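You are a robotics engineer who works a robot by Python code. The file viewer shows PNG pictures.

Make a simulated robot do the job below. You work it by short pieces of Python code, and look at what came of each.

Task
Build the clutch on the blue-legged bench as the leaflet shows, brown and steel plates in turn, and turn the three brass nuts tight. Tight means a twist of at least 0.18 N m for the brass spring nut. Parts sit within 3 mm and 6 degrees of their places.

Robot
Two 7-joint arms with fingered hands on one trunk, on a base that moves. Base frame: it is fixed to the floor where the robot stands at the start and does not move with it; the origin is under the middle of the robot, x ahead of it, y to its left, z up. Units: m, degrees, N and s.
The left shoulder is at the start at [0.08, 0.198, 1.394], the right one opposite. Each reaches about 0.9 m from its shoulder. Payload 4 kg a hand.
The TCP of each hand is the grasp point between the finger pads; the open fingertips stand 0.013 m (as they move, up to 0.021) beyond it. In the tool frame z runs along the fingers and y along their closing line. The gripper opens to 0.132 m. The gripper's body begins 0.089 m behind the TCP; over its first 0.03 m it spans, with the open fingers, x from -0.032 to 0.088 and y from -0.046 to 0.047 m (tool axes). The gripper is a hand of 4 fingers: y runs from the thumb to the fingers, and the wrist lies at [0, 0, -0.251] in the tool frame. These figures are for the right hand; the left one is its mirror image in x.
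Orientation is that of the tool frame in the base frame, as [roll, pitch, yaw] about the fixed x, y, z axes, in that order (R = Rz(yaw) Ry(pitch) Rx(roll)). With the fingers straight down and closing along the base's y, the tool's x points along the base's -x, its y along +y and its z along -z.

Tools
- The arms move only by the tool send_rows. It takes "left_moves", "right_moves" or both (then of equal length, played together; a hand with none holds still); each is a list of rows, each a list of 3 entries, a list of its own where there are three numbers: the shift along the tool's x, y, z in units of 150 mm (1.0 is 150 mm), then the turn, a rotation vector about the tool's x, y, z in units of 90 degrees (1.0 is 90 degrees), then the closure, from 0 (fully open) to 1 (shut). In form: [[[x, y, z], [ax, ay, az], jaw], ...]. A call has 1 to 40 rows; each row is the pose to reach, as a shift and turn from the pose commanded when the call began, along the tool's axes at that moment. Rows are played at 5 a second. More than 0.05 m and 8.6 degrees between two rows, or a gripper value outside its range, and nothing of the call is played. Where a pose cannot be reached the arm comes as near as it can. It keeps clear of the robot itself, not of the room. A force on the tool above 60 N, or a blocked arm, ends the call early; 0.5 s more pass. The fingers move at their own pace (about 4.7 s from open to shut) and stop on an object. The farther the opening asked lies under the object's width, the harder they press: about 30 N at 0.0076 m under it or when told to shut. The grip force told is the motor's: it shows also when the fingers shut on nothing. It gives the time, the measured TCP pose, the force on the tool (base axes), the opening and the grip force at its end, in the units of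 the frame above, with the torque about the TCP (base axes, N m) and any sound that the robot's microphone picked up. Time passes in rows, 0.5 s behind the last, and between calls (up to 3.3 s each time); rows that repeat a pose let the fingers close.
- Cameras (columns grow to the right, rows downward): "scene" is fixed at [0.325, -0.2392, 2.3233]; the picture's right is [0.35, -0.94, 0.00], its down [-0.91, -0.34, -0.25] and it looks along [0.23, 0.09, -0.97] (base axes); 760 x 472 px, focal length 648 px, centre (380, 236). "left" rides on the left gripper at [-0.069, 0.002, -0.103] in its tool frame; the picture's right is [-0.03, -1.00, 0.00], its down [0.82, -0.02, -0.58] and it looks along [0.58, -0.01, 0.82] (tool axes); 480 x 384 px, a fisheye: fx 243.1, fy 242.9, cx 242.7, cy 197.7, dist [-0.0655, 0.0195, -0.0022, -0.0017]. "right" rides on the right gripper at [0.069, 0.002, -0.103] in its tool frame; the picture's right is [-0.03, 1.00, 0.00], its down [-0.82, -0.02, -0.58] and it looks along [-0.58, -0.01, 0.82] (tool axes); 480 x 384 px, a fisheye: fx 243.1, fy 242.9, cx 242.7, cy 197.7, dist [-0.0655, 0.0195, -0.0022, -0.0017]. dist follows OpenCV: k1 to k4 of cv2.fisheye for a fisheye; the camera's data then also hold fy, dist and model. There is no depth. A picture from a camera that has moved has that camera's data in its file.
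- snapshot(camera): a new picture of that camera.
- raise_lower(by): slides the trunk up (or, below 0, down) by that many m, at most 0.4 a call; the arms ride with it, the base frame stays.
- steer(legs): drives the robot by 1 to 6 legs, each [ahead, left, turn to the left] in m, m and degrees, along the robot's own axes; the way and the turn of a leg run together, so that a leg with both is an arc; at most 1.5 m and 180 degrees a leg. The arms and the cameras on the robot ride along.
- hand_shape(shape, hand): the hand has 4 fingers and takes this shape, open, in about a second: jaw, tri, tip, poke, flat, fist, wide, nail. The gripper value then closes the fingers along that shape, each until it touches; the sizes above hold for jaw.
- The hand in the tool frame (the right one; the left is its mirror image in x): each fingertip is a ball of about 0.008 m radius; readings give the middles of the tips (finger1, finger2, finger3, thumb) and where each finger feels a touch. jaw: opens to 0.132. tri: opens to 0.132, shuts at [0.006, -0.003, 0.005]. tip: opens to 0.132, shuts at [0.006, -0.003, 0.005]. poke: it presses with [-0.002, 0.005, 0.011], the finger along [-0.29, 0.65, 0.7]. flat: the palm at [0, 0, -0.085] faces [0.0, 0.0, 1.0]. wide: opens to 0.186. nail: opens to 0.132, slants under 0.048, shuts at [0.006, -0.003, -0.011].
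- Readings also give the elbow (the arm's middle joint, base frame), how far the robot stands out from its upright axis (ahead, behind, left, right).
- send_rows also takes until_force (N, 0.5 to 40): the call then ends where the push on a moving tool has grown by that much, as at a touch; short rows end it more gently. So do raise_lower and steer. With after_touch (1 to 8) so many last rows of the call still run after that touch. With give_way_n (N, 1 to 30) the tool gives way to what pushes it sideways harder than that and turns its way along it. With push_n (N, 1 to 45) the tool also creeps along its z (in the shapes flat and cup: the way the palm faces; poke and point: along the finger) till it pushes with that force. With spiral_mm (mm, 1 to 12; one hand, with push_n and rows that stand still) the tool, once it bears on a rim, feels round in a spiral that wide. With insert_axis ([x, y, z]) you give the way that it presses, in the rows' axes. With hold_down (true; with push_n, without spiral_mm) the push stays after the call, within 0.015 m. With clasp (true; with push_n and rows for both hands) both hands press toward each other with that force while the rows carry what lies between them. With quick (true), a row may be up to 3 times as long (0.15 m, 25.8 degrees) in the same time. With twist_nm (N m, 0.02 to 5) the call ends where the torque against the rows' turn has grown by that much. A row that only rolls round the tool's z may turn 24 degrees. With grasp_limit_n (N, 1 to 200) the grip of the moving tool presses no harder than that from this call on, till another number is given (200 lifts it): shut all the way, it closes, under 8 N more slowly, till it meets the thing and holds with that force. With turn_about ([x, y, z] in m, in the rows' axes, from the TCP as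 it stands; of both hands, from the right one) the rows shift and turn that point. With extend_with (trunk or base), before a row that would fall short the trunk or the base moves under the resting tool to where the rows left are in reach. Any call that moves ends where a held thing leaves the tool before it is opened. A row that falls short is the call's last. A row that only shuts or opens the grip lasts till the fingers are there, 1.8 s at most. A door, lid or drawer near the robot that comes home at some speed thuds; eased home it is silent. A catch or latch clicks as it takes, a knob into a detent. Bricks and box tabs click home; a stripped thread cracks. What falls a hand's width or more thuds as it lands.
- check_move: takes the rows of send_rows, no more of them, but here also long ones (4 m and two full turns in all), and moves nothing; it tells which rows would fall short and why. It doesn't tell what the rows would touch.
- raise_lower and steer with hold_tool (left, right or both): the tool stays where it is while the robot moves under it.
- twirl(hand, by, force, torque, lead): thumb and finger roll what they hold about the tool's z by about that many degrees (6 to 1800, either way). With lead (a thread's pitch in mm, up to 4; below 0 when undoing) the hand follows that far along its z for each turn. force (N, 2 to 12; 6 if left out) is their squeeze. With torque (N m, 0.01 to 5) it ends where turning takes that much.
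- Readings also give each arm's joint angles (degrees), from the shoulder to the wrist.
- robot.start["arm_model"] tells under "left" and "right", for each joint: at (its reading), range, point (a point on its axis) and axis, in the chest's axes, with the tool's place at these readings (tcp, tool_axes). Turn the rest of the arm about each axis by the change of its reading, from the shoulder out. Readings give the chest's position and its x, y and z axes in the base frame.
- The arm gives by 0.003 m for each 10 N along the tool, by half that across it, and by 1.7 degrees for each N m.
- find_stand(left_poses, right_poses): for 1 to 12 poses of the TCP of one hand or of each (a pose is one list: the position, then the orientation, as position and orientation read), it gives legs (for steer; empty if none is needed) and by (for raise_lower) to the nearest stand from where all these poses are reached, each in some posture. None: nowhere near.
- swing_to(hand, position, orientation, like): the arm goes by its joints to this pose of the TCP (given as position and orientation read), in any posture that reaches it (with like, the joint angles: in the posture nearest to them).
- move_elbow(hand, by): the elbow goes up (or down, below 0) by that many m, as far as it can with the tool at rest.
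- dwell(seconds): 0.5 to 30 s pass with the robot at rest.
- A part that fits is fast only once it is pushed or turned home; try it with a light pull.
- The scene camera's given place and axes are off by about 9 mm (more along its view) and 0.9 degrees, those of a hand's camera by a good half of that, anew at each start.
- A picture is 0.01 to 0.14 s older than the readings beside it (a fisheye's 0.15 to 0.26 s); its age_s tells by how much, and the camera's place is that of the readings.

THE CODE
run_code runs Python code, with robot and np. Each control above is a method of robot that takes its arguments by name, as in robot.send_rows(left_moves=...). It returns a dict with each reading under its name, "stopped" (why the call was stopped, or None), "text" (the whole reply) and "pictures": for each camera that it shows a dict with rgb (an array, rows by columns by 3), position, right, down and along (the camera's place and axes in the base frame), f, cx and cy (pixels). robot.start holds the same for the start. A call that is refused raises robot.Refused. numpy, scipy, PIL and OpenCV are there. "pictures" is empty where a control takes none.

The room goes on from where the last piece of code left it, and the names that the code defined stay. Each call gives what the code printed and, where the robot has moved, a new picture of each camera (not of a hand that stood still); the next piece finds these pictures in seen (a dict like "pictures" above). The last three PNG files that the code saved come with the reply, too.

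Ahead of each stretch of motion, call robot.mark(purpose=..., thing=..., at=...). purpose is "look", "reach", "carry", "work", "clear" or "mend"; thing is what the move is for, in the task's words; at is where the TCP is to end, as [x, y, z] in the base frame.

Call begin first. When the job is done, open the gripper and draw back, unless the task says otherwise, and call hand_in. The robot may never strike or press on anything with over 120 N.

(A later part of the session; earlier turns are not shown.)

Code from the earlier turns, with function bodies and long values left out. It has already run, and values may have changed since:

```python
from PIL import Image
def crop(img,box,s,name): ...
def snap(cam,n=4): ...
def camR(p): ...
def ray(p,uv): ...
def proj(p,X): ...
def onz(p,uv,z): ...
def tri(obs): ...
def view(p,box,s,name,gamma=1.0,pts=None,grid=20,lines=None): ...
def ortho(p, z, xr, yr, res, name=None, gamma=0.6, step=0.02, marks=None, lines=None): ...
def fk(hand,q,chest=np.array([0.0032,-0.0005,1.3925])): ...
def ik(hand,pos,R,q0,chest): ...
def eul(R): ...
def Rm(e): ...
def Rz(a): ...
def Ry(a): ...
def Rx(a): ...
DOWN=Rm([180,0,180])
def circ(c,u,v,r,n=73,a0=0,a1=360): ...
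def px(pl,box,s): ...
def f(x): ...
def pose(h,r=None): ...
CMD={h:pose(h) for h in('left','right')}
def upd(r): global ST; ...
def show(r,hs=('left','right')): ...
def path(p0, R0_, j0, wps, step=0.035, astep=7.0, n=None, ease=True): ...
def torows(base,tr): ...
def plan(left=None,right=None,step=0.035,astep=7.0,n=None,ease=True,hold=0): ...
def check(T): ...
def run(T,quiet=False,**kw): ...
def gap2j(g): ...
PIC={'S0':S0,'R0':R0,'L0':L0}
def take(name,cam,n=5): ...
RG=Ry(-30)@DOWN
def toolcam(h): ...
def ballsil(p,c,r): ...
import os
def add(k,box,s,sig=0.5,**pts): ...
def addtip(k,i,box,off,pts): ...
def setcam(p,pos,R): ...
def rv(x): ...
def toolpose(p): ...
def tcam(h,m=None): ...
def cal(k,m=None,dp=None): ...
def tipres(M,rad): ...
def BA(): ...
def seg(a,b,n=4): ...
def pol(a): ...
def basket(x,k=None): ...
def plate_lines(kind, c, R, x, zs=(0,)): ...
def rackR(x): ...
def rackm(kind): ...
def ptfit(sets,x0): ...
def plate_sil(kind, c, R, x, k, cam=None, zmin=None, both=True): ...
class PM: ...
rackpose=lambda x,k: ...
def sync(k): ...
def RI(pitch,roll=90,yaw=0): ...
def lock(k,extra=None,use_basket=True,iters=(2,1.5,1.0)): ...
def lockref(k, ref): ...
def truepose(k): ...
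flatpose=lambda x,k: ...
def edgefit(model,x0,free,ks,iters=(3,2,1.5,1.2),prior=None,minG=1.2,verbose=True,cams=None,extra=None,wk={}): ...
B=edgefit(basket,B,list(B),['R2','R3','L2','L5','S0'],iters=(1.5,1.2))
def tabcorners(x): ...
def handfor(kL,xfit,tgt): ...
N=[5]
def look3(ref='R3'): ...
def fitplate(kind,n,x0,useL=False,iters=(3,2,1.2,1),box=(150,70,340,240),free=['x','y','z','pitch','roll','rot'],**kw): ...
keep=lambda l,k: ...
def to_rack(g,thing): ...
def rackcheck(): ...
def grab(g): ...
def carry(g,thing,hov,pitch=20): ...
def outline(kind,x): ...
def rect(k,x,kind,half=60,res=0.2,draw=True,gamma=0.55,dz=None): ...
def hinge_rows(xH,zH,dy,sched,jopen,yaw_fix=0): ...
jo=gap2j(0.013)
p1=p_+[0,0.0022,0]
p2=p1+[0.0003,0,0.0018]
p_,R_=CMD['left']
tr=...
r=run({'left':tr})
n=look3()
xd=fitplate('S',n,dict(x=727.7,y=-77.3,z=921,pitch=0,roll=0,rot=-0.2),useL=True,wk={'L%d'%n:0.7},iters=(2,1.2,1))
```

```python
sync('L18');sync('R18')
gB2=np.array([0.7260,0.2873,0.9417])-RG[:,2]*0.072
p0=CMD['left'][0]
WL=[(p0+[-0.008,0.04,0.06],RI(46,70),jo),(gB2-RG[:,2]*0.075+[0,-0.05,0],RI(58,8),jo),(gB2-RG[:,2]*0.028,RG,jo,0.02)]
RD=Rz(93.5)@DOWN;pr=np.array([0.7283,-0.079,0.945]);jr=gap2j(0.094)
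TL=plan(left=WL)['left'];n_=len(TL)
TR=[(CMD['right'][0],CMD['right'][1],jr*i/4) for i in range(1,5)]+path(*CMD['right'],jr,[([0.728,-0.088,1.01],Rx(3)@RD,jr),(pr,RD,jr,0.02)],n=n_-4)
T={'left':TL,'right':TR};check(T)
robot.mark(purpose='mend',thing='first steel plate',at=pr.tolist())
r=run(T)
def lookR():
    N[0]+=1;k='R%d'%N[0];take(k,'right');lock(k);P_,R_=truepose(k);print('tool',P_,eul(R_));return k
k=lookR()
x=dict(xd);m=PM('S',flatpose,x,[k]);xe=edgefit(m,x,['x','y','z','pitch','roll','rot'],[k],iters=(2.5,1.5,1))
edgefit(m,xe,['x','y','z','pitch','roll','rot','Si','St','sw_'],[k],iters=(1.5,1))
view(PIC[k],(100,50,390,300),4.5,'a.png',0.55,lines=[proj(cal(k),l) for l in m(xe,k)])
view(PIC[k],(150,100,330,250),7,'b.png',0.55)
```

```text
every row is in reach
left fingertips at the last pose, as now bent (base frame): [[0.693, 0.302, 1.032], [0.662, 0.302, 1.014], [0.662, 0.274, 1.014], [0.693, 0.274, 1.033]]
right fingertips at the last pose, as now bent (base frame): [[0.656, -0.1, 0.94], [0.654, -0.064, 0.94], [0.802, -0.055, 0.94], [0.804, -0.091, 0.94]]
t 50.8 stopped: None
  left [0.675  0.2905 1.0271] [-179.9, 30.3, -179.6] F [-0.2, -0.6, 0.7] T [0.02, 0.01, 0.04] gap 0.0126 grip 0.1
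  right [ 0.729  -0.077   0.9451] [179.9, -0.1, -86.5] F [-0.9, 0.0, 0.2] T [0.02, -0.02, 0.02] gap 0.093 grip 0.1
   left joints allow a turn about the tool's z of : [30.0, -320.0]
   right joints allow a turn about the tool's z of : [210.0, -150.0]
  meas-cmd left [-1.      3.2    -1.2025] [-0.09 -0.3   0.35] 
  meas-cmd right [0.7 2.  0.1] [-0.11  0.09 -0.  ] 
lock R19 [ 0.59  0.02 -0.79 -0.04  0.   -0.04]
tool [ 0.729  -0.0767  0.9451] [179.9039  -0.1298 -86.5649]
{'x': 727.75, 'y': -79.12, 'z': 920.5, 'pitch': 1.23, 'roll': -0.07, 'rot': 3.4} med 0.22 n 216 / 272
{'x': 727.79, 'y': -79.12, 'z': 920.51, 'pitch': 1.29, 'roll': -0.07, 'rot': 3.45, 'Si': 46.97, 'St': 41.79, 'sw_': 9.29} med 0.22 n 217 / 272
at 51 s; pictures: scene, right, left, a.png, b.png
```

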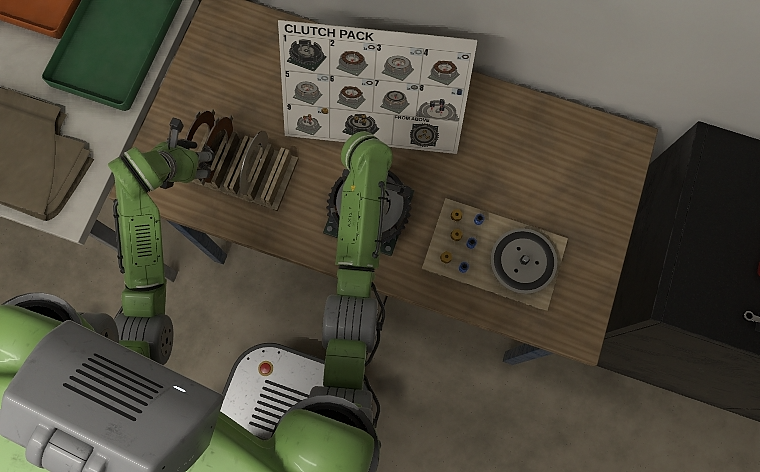

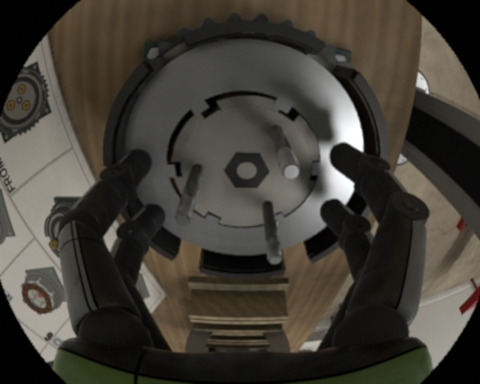

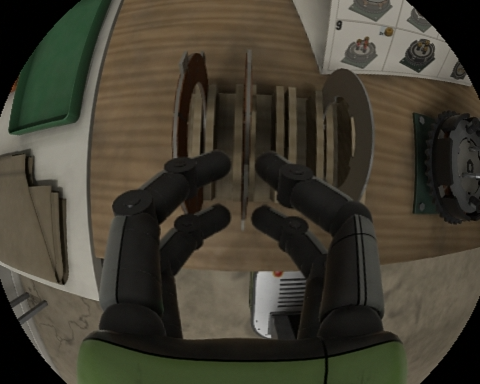

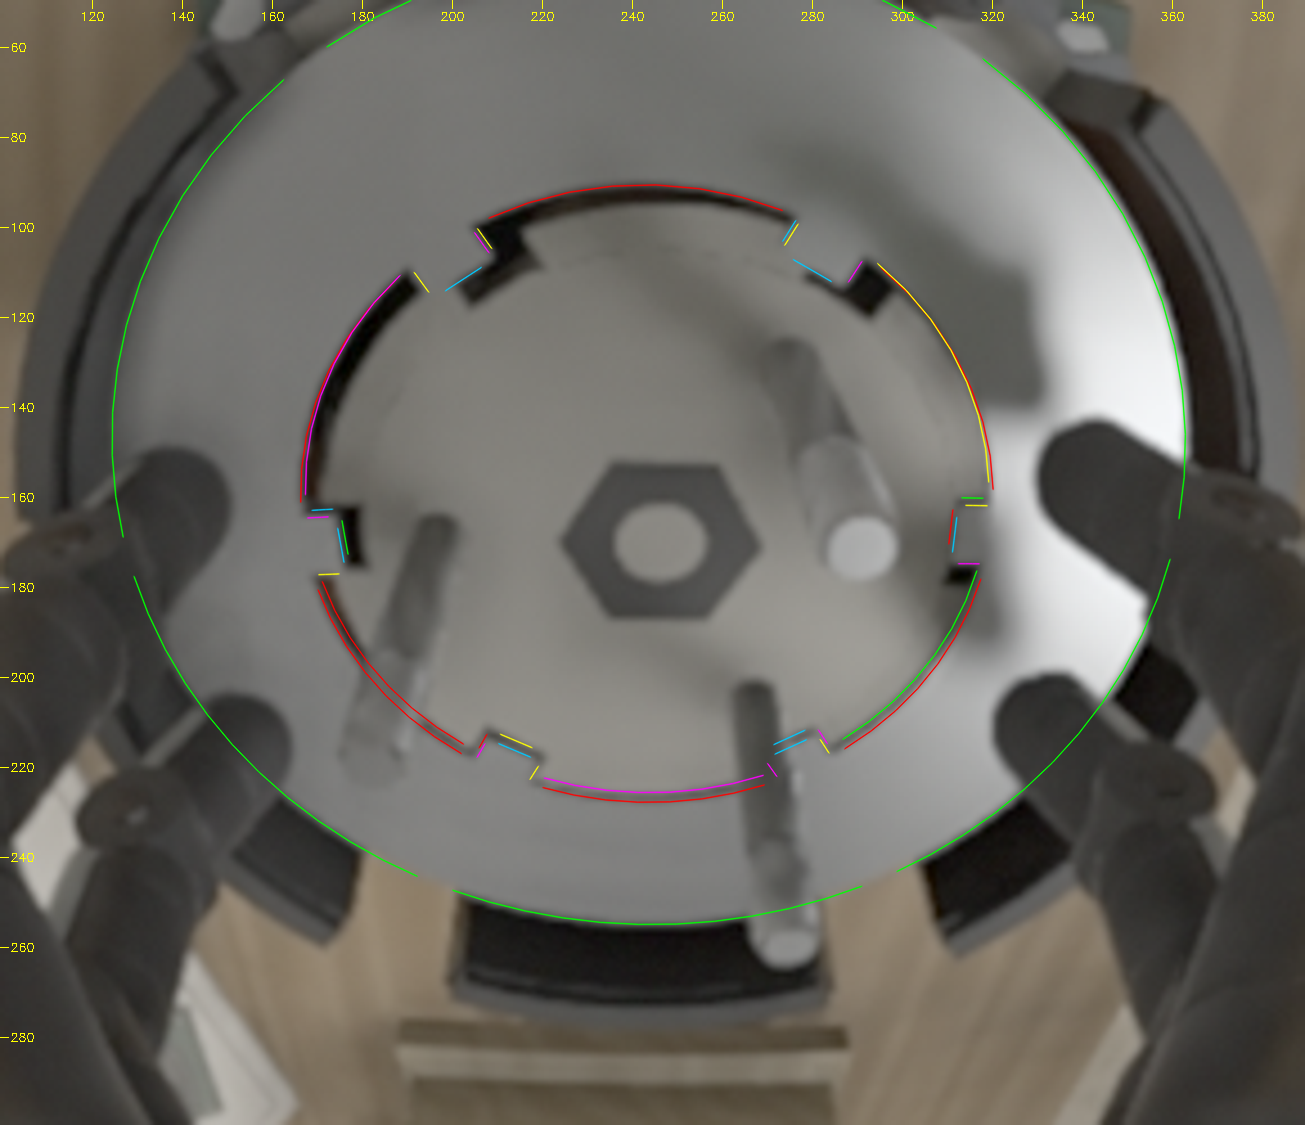

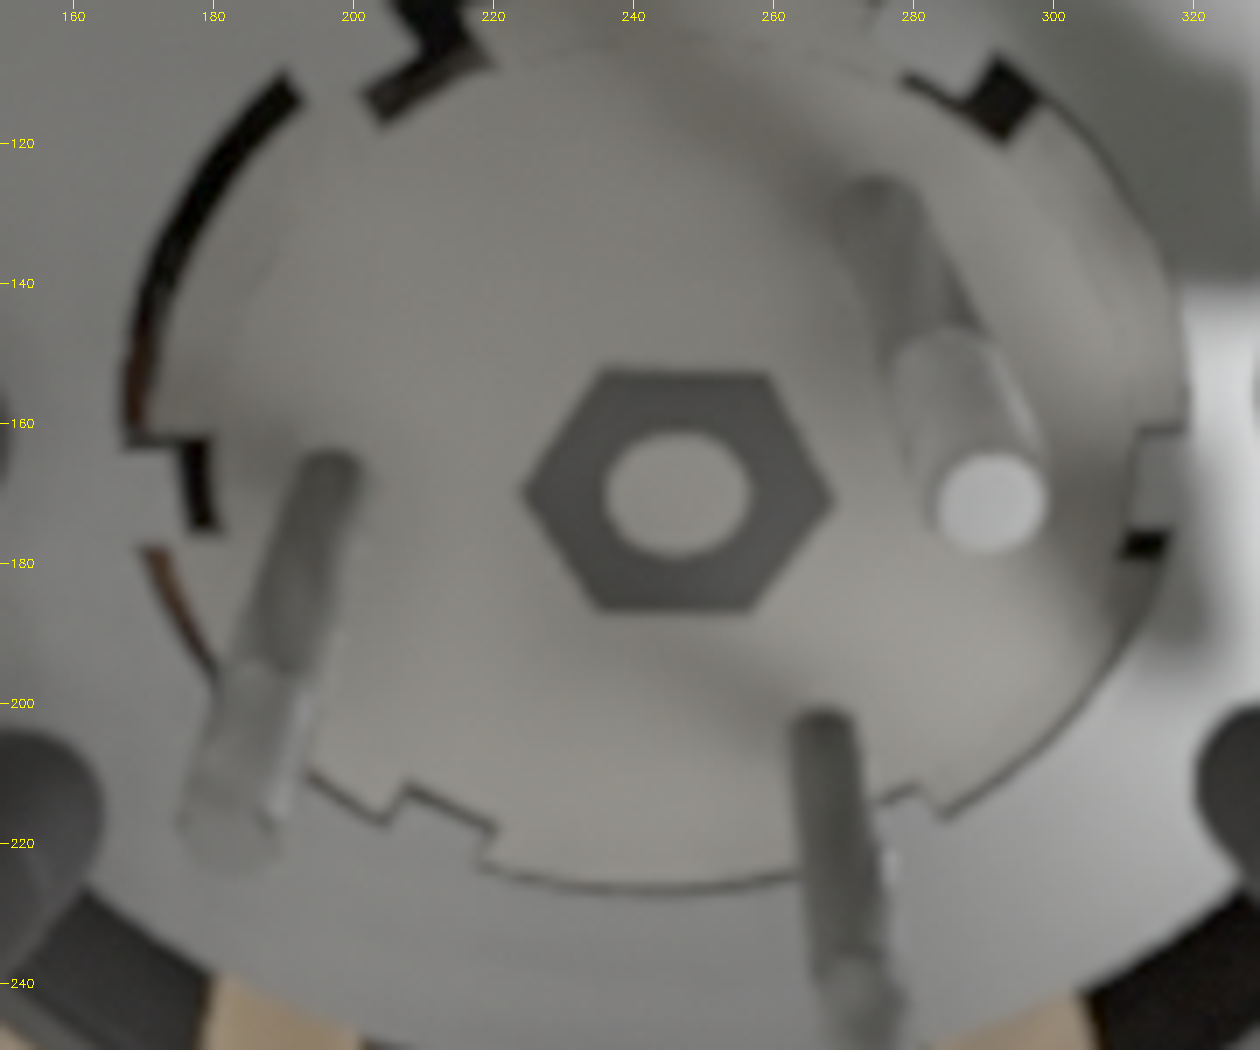

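```python
sync(k);p_,R_=CMD['right']
robot.mark(purpose='work',thing='first steel plate',at=(p_-[0,0,0.011]).tolist())
r=run({'right':[(p_-[0,0,d],R_,jr) for d in(0.003,0.006,0.008,0.0095,0.0105,0.0115,0.0125,0.0135)]},until_force=4)
p_,R_=CMD['right'];c=np.array([0.7278,-0.0791,0.92])
r=run({'right':[(c+Rz(-3.7*f)@(p_-c)+np.array([-0.0021,0.0018,0])*f,Rz(-3.7*f)@R_,jr) for f in(0.2,0.45,0.7,0.9,1)]})
k=lookR()
view(PIC[k],(150,80,330,250),7,'b.png',0.55)
```

```text
t 52.6 stopped: stopped in row 7 (right hand): the force on the tool changed by as much as was asked; the commanded pose now lies on the row's line, as far along as the tool got
  right [ 0.7285 -0.0786  0.9365] [179.8, -0.1, -86.5] F [-0.7, 0.0, 1.8] T [0.01, 0.08, 0.01] gap 0.0949 grip 0.0
   right_touch : [[0.0182, 0.0581, 0.0142], [-0.0184, 0.0598, 0.0146], None, None]
   right joints allow a turn about the tool's z of : [210.0, -150.0]
   stopped in row 7 (right hand) : the force on the tool changed by as much as was asked; the commanded pose now lies on the row's line, as far along as the tool got
  meas-cmd right [0. 0. 0.] [0. 0. 0.] 
t 54.0 stopped: None
  right [ 0.7281 -0.0749  0.9374] [179.6, 0.0, -89.8] F [0.9, -0.3, 2.9] T [-0.05, 0.07, 0.02] gap 0.0946 grip 0.0
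   right_touch : [[0.0197, 0.0582, 0.0139], [-0.0178, 0.0588, 0.0142], [-0.0176, -0.0577, 0.0141], None]
   right joints allow a turn about the tool's z of : [210.0, -150.0]
  meas-cmd right [1.6692 1.9462 0.9   ] [0.1 0.2 0.4] 
lock R20 [ 0.1  -0.23 -0.77 -0.02 -0.    0.04]
tool [ 0.728  -0.0752  0.9371] [179.5978  -0.032  -89.7236]
at 54 s; pictures: scene, right, b.png
```

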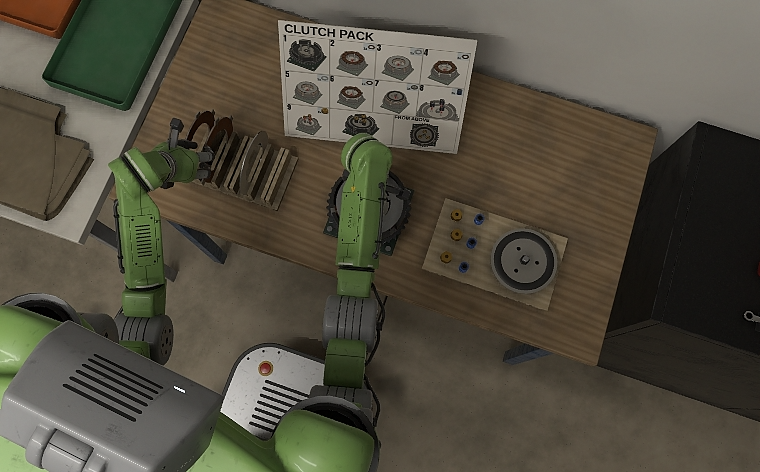

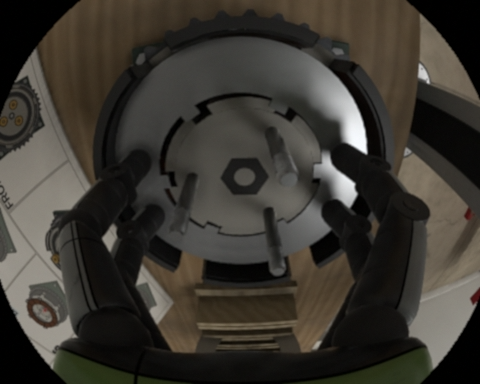

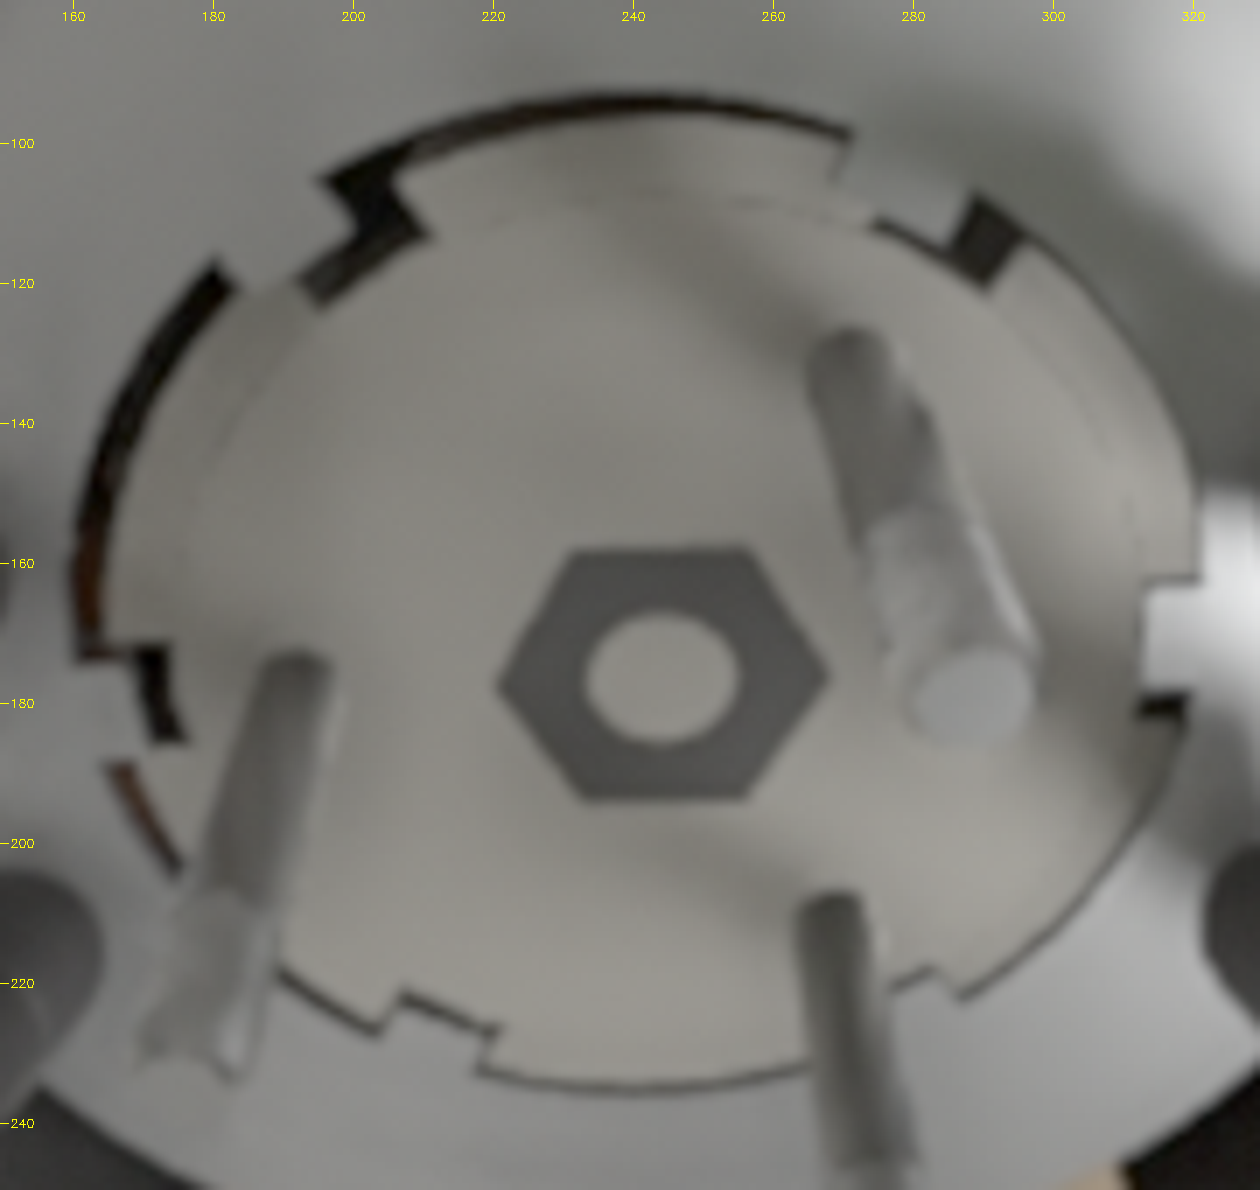

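```python
def fitR(k,x0,kind='S',iters=(2.5,1.5,1)):
    m=PM(kind,flatpose,x0,[k]);x=edgefit(m,x0,['x','y','z','pitch','roll','rot'],[k],iters=iters)
    view(PIC[k],(100,50,390,300),4.5,'a.png',0.55,lines=[proj(cal(k),l) for l in m(x,k)+basket(B,k)]);return x
xe=fitR(k,xe);print(r['right_fingertips'])
```

```text
{'x': 728.02, 'y': -78.19, 'z': 921.71, 'pitch': 0.38, 'roll': 0.09, 'rot': 2.98} med 0.17 n 209 / 272
[[0.0184, 0.0547, 0.0045], [-0.0185, 0.0563, 0.0053], [-0.0183, -0.0548, 0.0055], [0.0179, -0.0548, 0.0047]]
at 54 s; pictures: a.png
```

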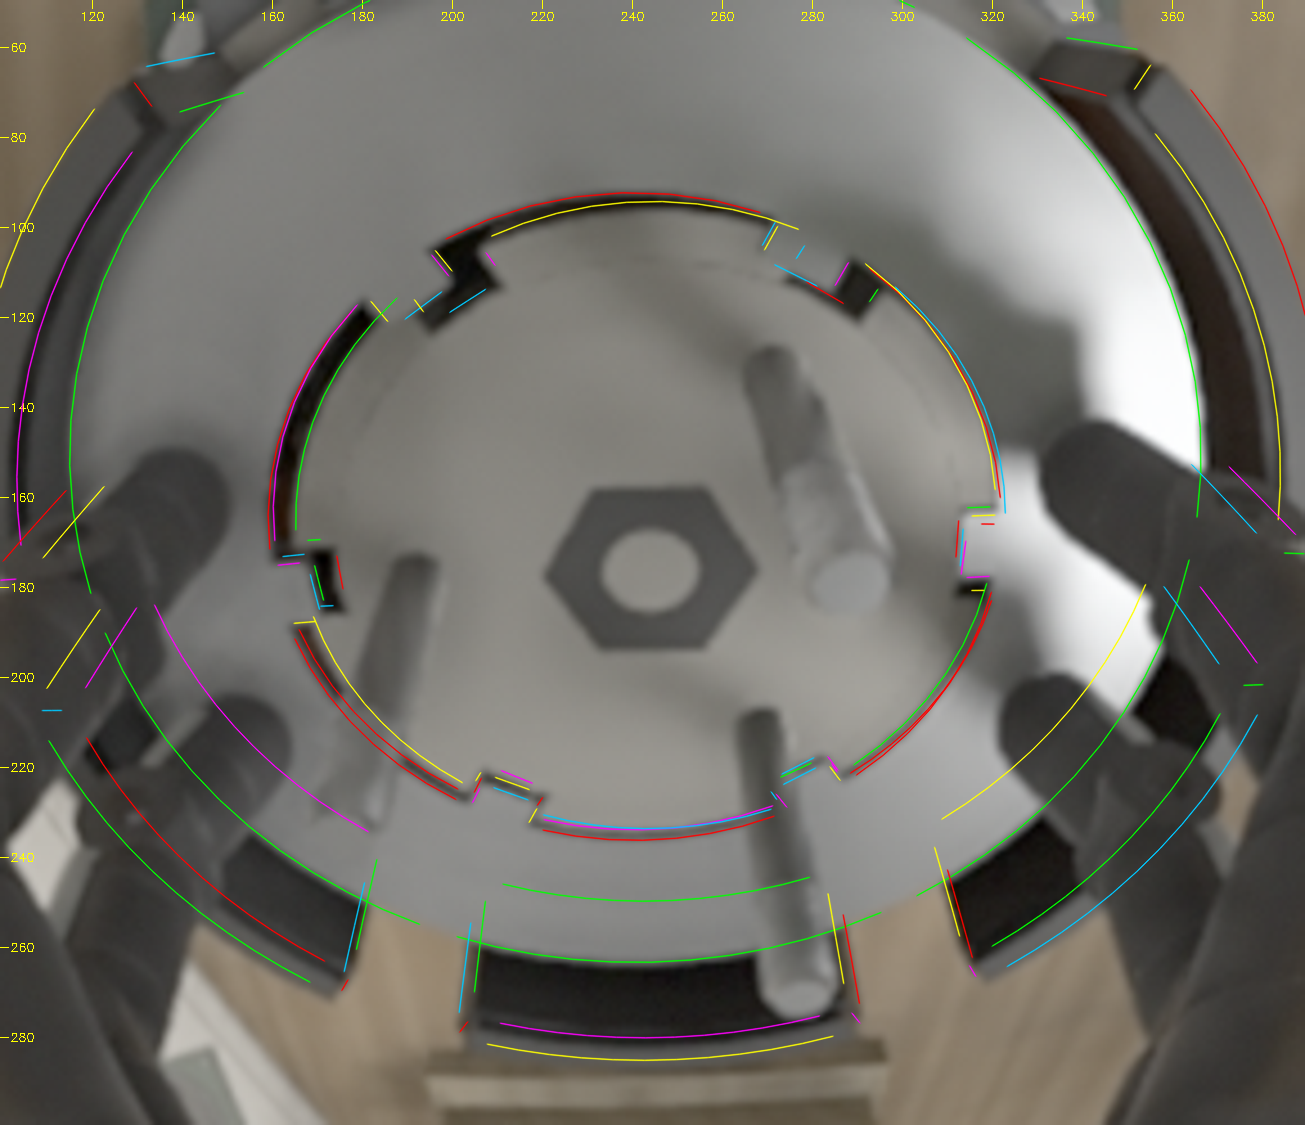

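```python
p_,R_=CMD['right'];c=np.array([0.728,-0.0782,0.92]);p1=p_-[0,0,0.0035]
tr=[(p_-[0,0,0.002],R_,jr),(p1,R_,jr)]+[(c+Rz(-4.2*f)@(p1-c)+np.array([-0.0025,0.0007,0])*f,Rz(-4.2*f)@R_,jr) for f in(0.15,0.35,0.55,0.75,0.9,1)]
r=run({'right':tr})
k=lookR();xe=fitR(k,dict(xe,x=726.8,y=-77.7,rot=1.3))
view(PIC[k],(150,80,330,250),7,'b.png',0.55)
```

```text
t 55.8 stopped: None
  right [ 0.7263 -0.076   0.9366] [179.7, 0.2, -93.9] F [0.0, -1.0, 8.4] T [-0.03, 0.16, 0.15] gap 0.0939 grip 0.0
   right_touch : [[0.0176, 0.0581, 0.0138], [-0.0173, 0.0579, 0.0144], [-0.0175, -0.0591, 0.014], None]
   right joints allow a turn about the tool's z of : [200.0, -150.0]
  meas-cmd right [2.2658 0.0349 3.6   ] [0.31 0.08 0.5 ] 
lock R21 [ 0.67  0.06  0.67 -0.02 -0.    0.07]
tool [ 0.726  -0.0752  0.9358] [179.6236   0.1652 -93.9722]
{'x': 727.45, 'y': -78.29, 'z': 922.16, 'pitch': 1.45, 'roll': -1.23, 'rot': 1.06} med 0.24 n 136 / 272
at 56 s; pictures: scene, right, a.png, b.png
```

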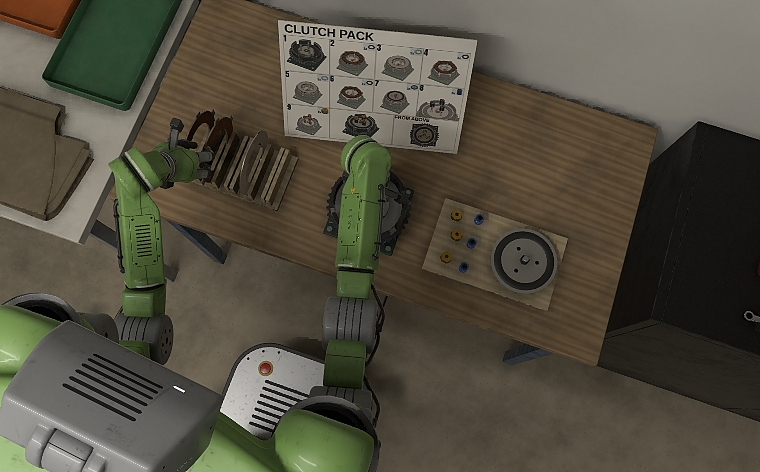

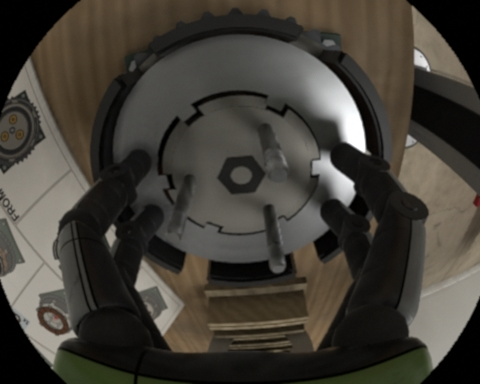

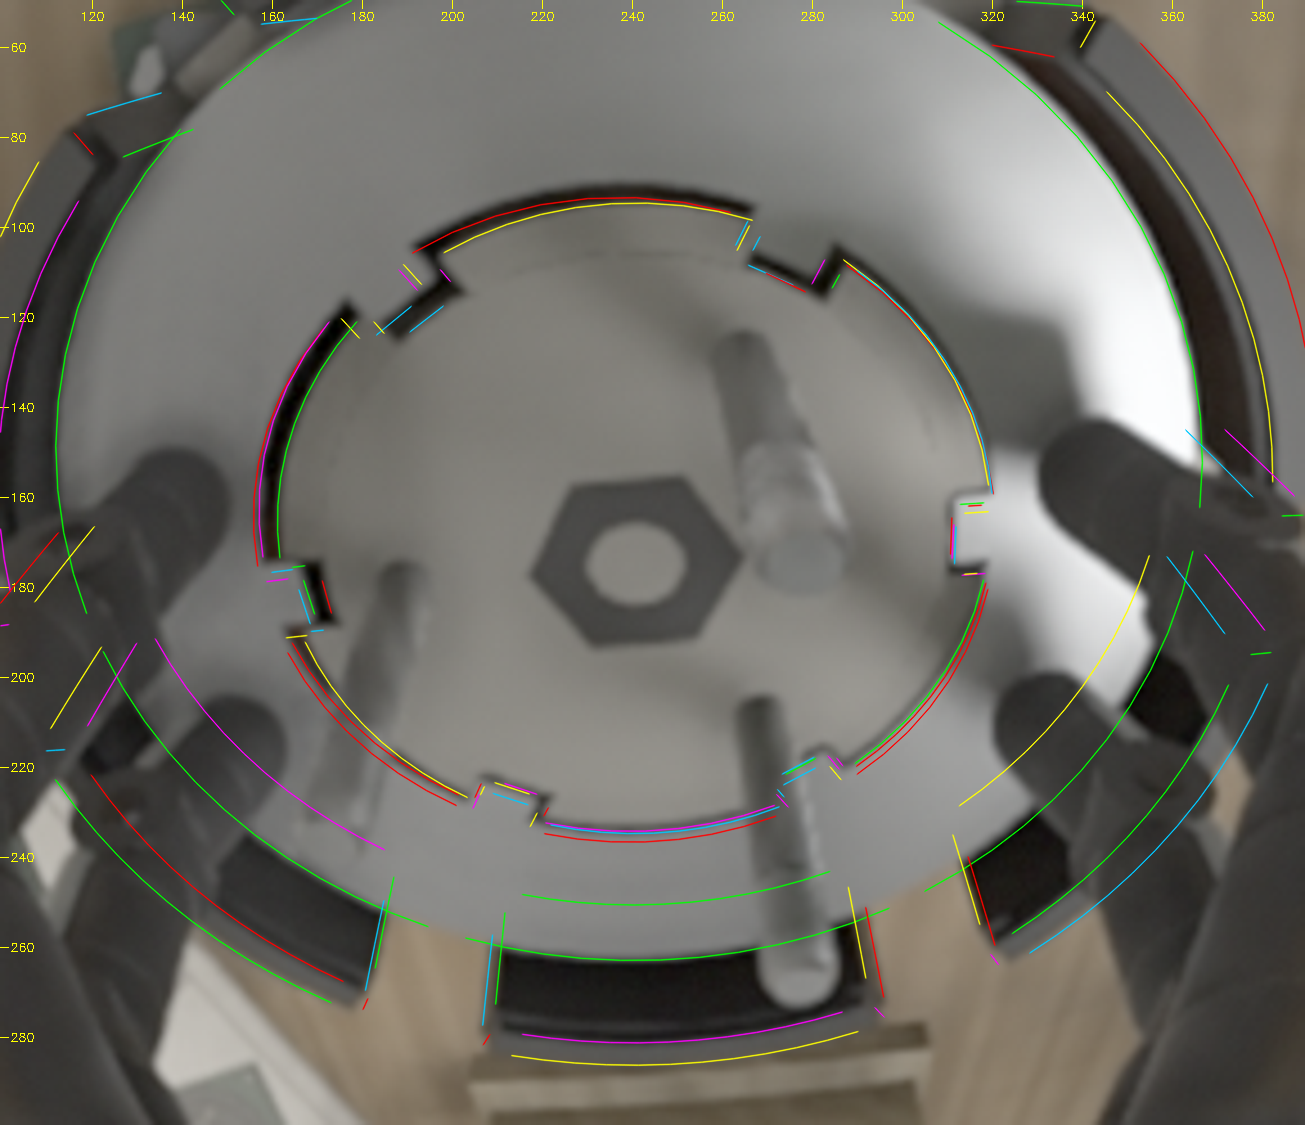

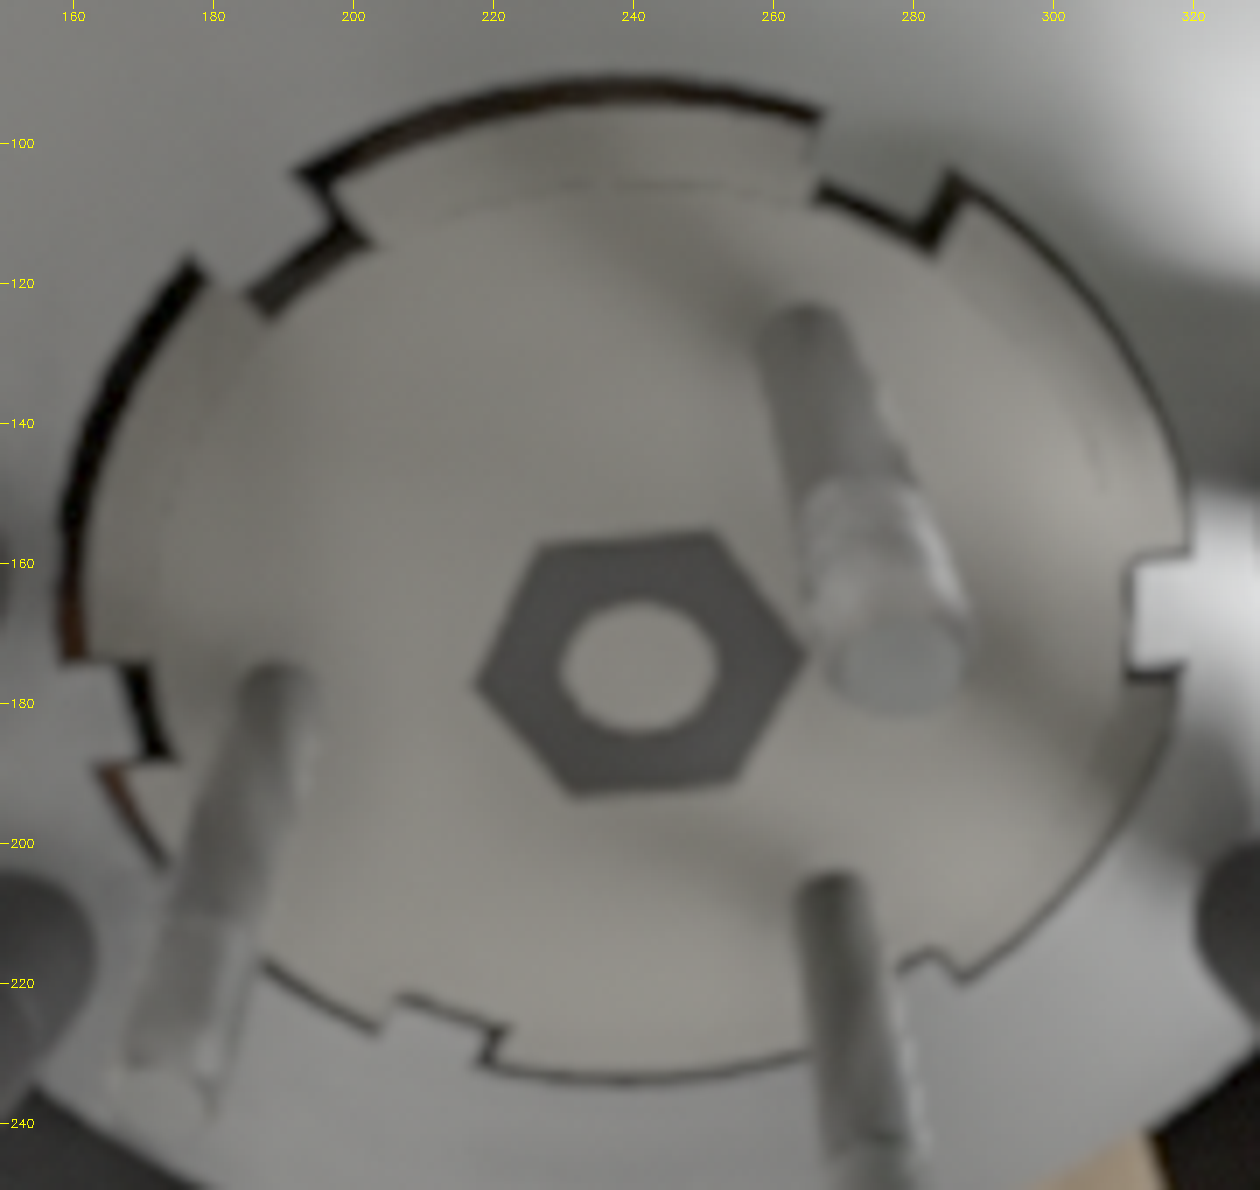

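```python
xe=fitR(k,dict(xe,x=727.2,y=-79.0,z=921.2,pitch=0.4,roll=0,rot=0))
d=np.array([725.7-xe['x'],-77.3-xe['y'],0]);d=d*(1+0.6/np.linalg.norm(d))/1000;da=-0.2-xe['rot'];print(d,da)
p_,R_=CMD['right']
r=run({'right':[(p_+d*f,Rz(da*f)@R_,jr) for f in(0.2,0.45,0.7,0.9,1)]})
k=lookR()
view(PIC[k],(150,80,330,250),7,'b.png',0.55)
```

```text
{'x': 726.75, 'y': -79.34, 'z': 920.46, 'pitch': -0.07, 'roll': 0.12, 'rot': 0.14} med 0.16 n 218 / 272
[-0.0013  0.0026  0.    ] -0.34041110211380604
t 57.1 stopped: None
  right [ 0.7223 -0.0736  0.9321] [179.8, 0.1, -94.7] F [-0.6, 0.0, -0.1] T [0.02, 0.0, -0.03] gap 0.0941 grip 0.1
   right joints allow a turn about the tool's z of : [200.0, -160.0]
  meas-cmd right [-0.4073 -0.1334 -0.9   ] [ 0.2  -0.02  0.04] 
lock R22 [ 0.52 -0.43  0.16 -0.18 -0.03 -0.01]
tool [ 0.7223 -0.0733  0.9331] [179.7799  -0.0847 -94.6394]
at 57 s; pictures: scene, right, a.png, b.png
```

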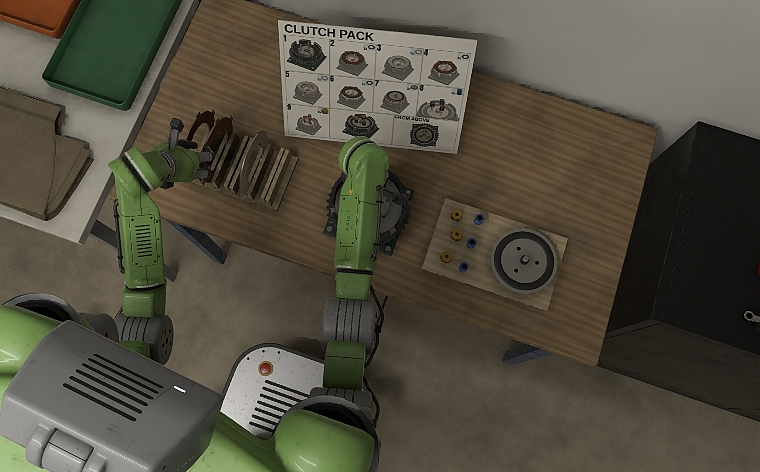

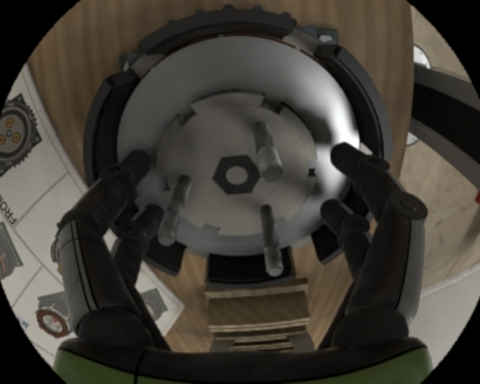

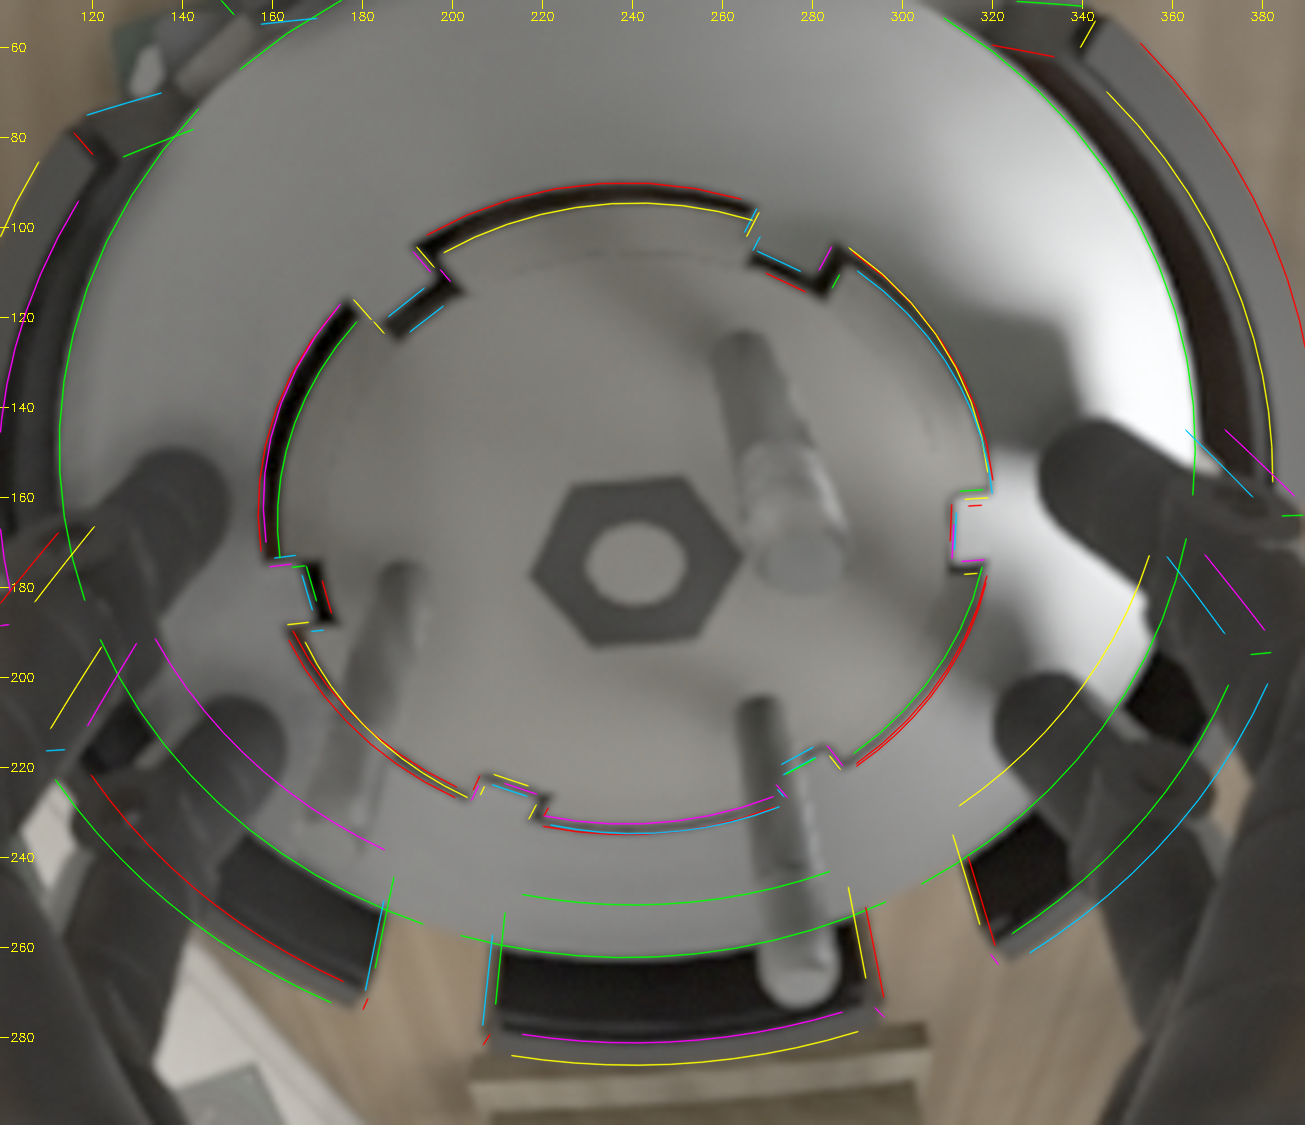

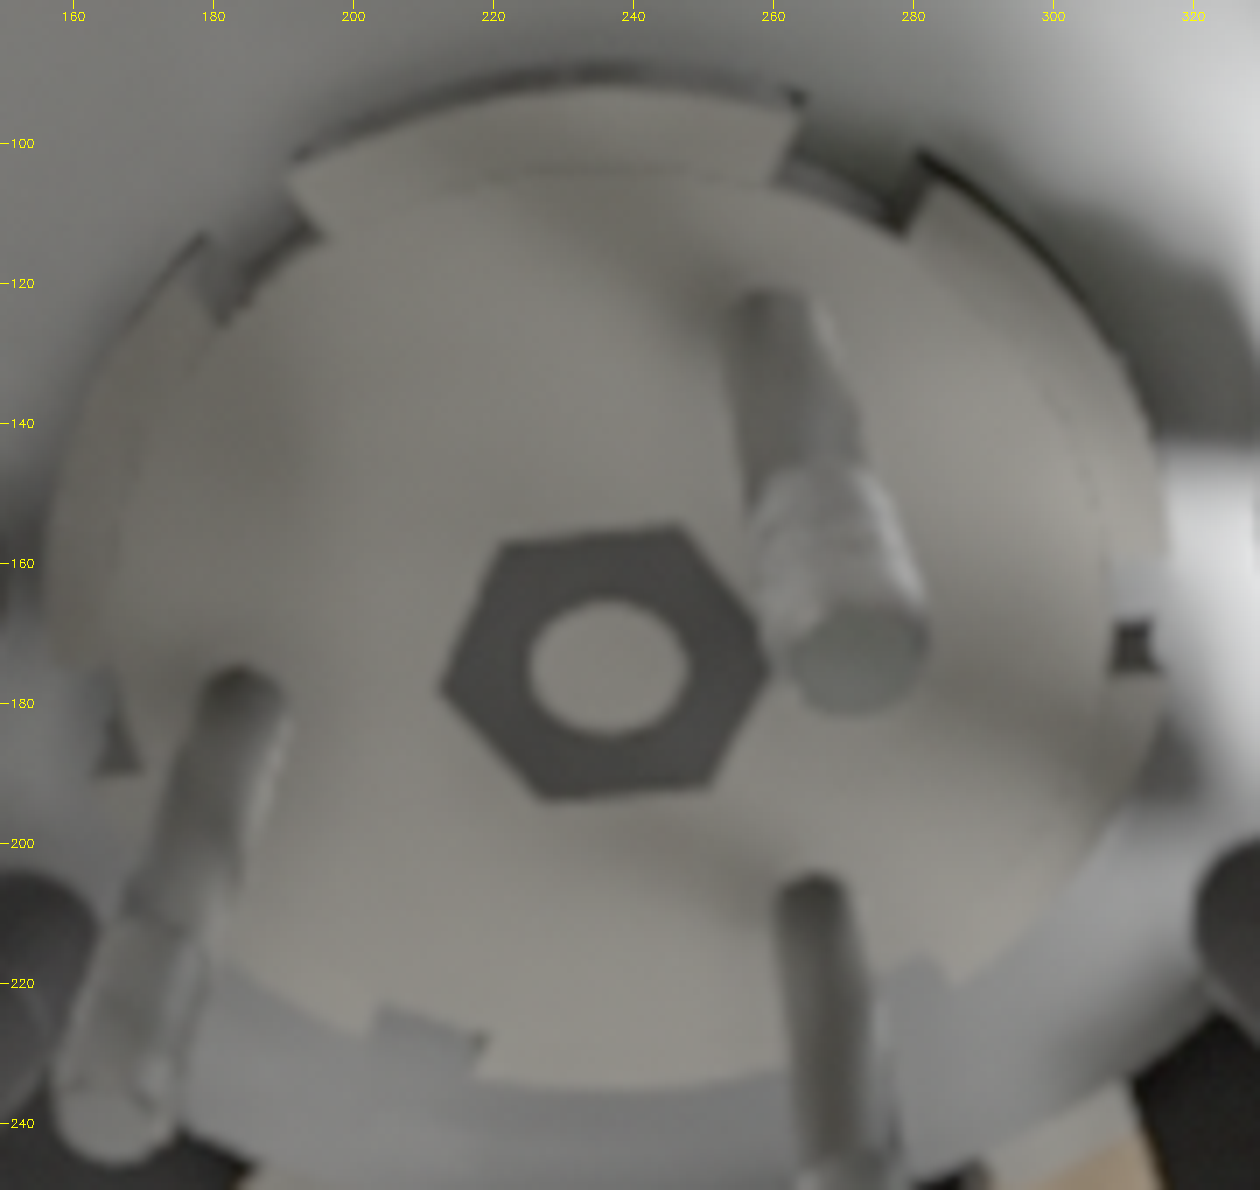

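```python
xe=fitR(k,dict(xe,x=725.5,y=-77,z=910.3,pitch=0,roll=0,rot=-0.3));os.replace('a.png','b.png')
kR=k;k=rackcheck()
```

```text
{'x': 724.02, 'y': -77.45, 'z': 910.33, 'pitch': -0.2, 'roll': -0.02, 'rot': -0.35} med 0.18 n 125 / 272
lock L23 [ 0.15  0.18 -0.2   0.06  0.    0.02]
[0.6752 0.2899 1.0284] [ 179.9772   30.27   -179.7415]
at 57 s; pictures: b.png, a.png
```

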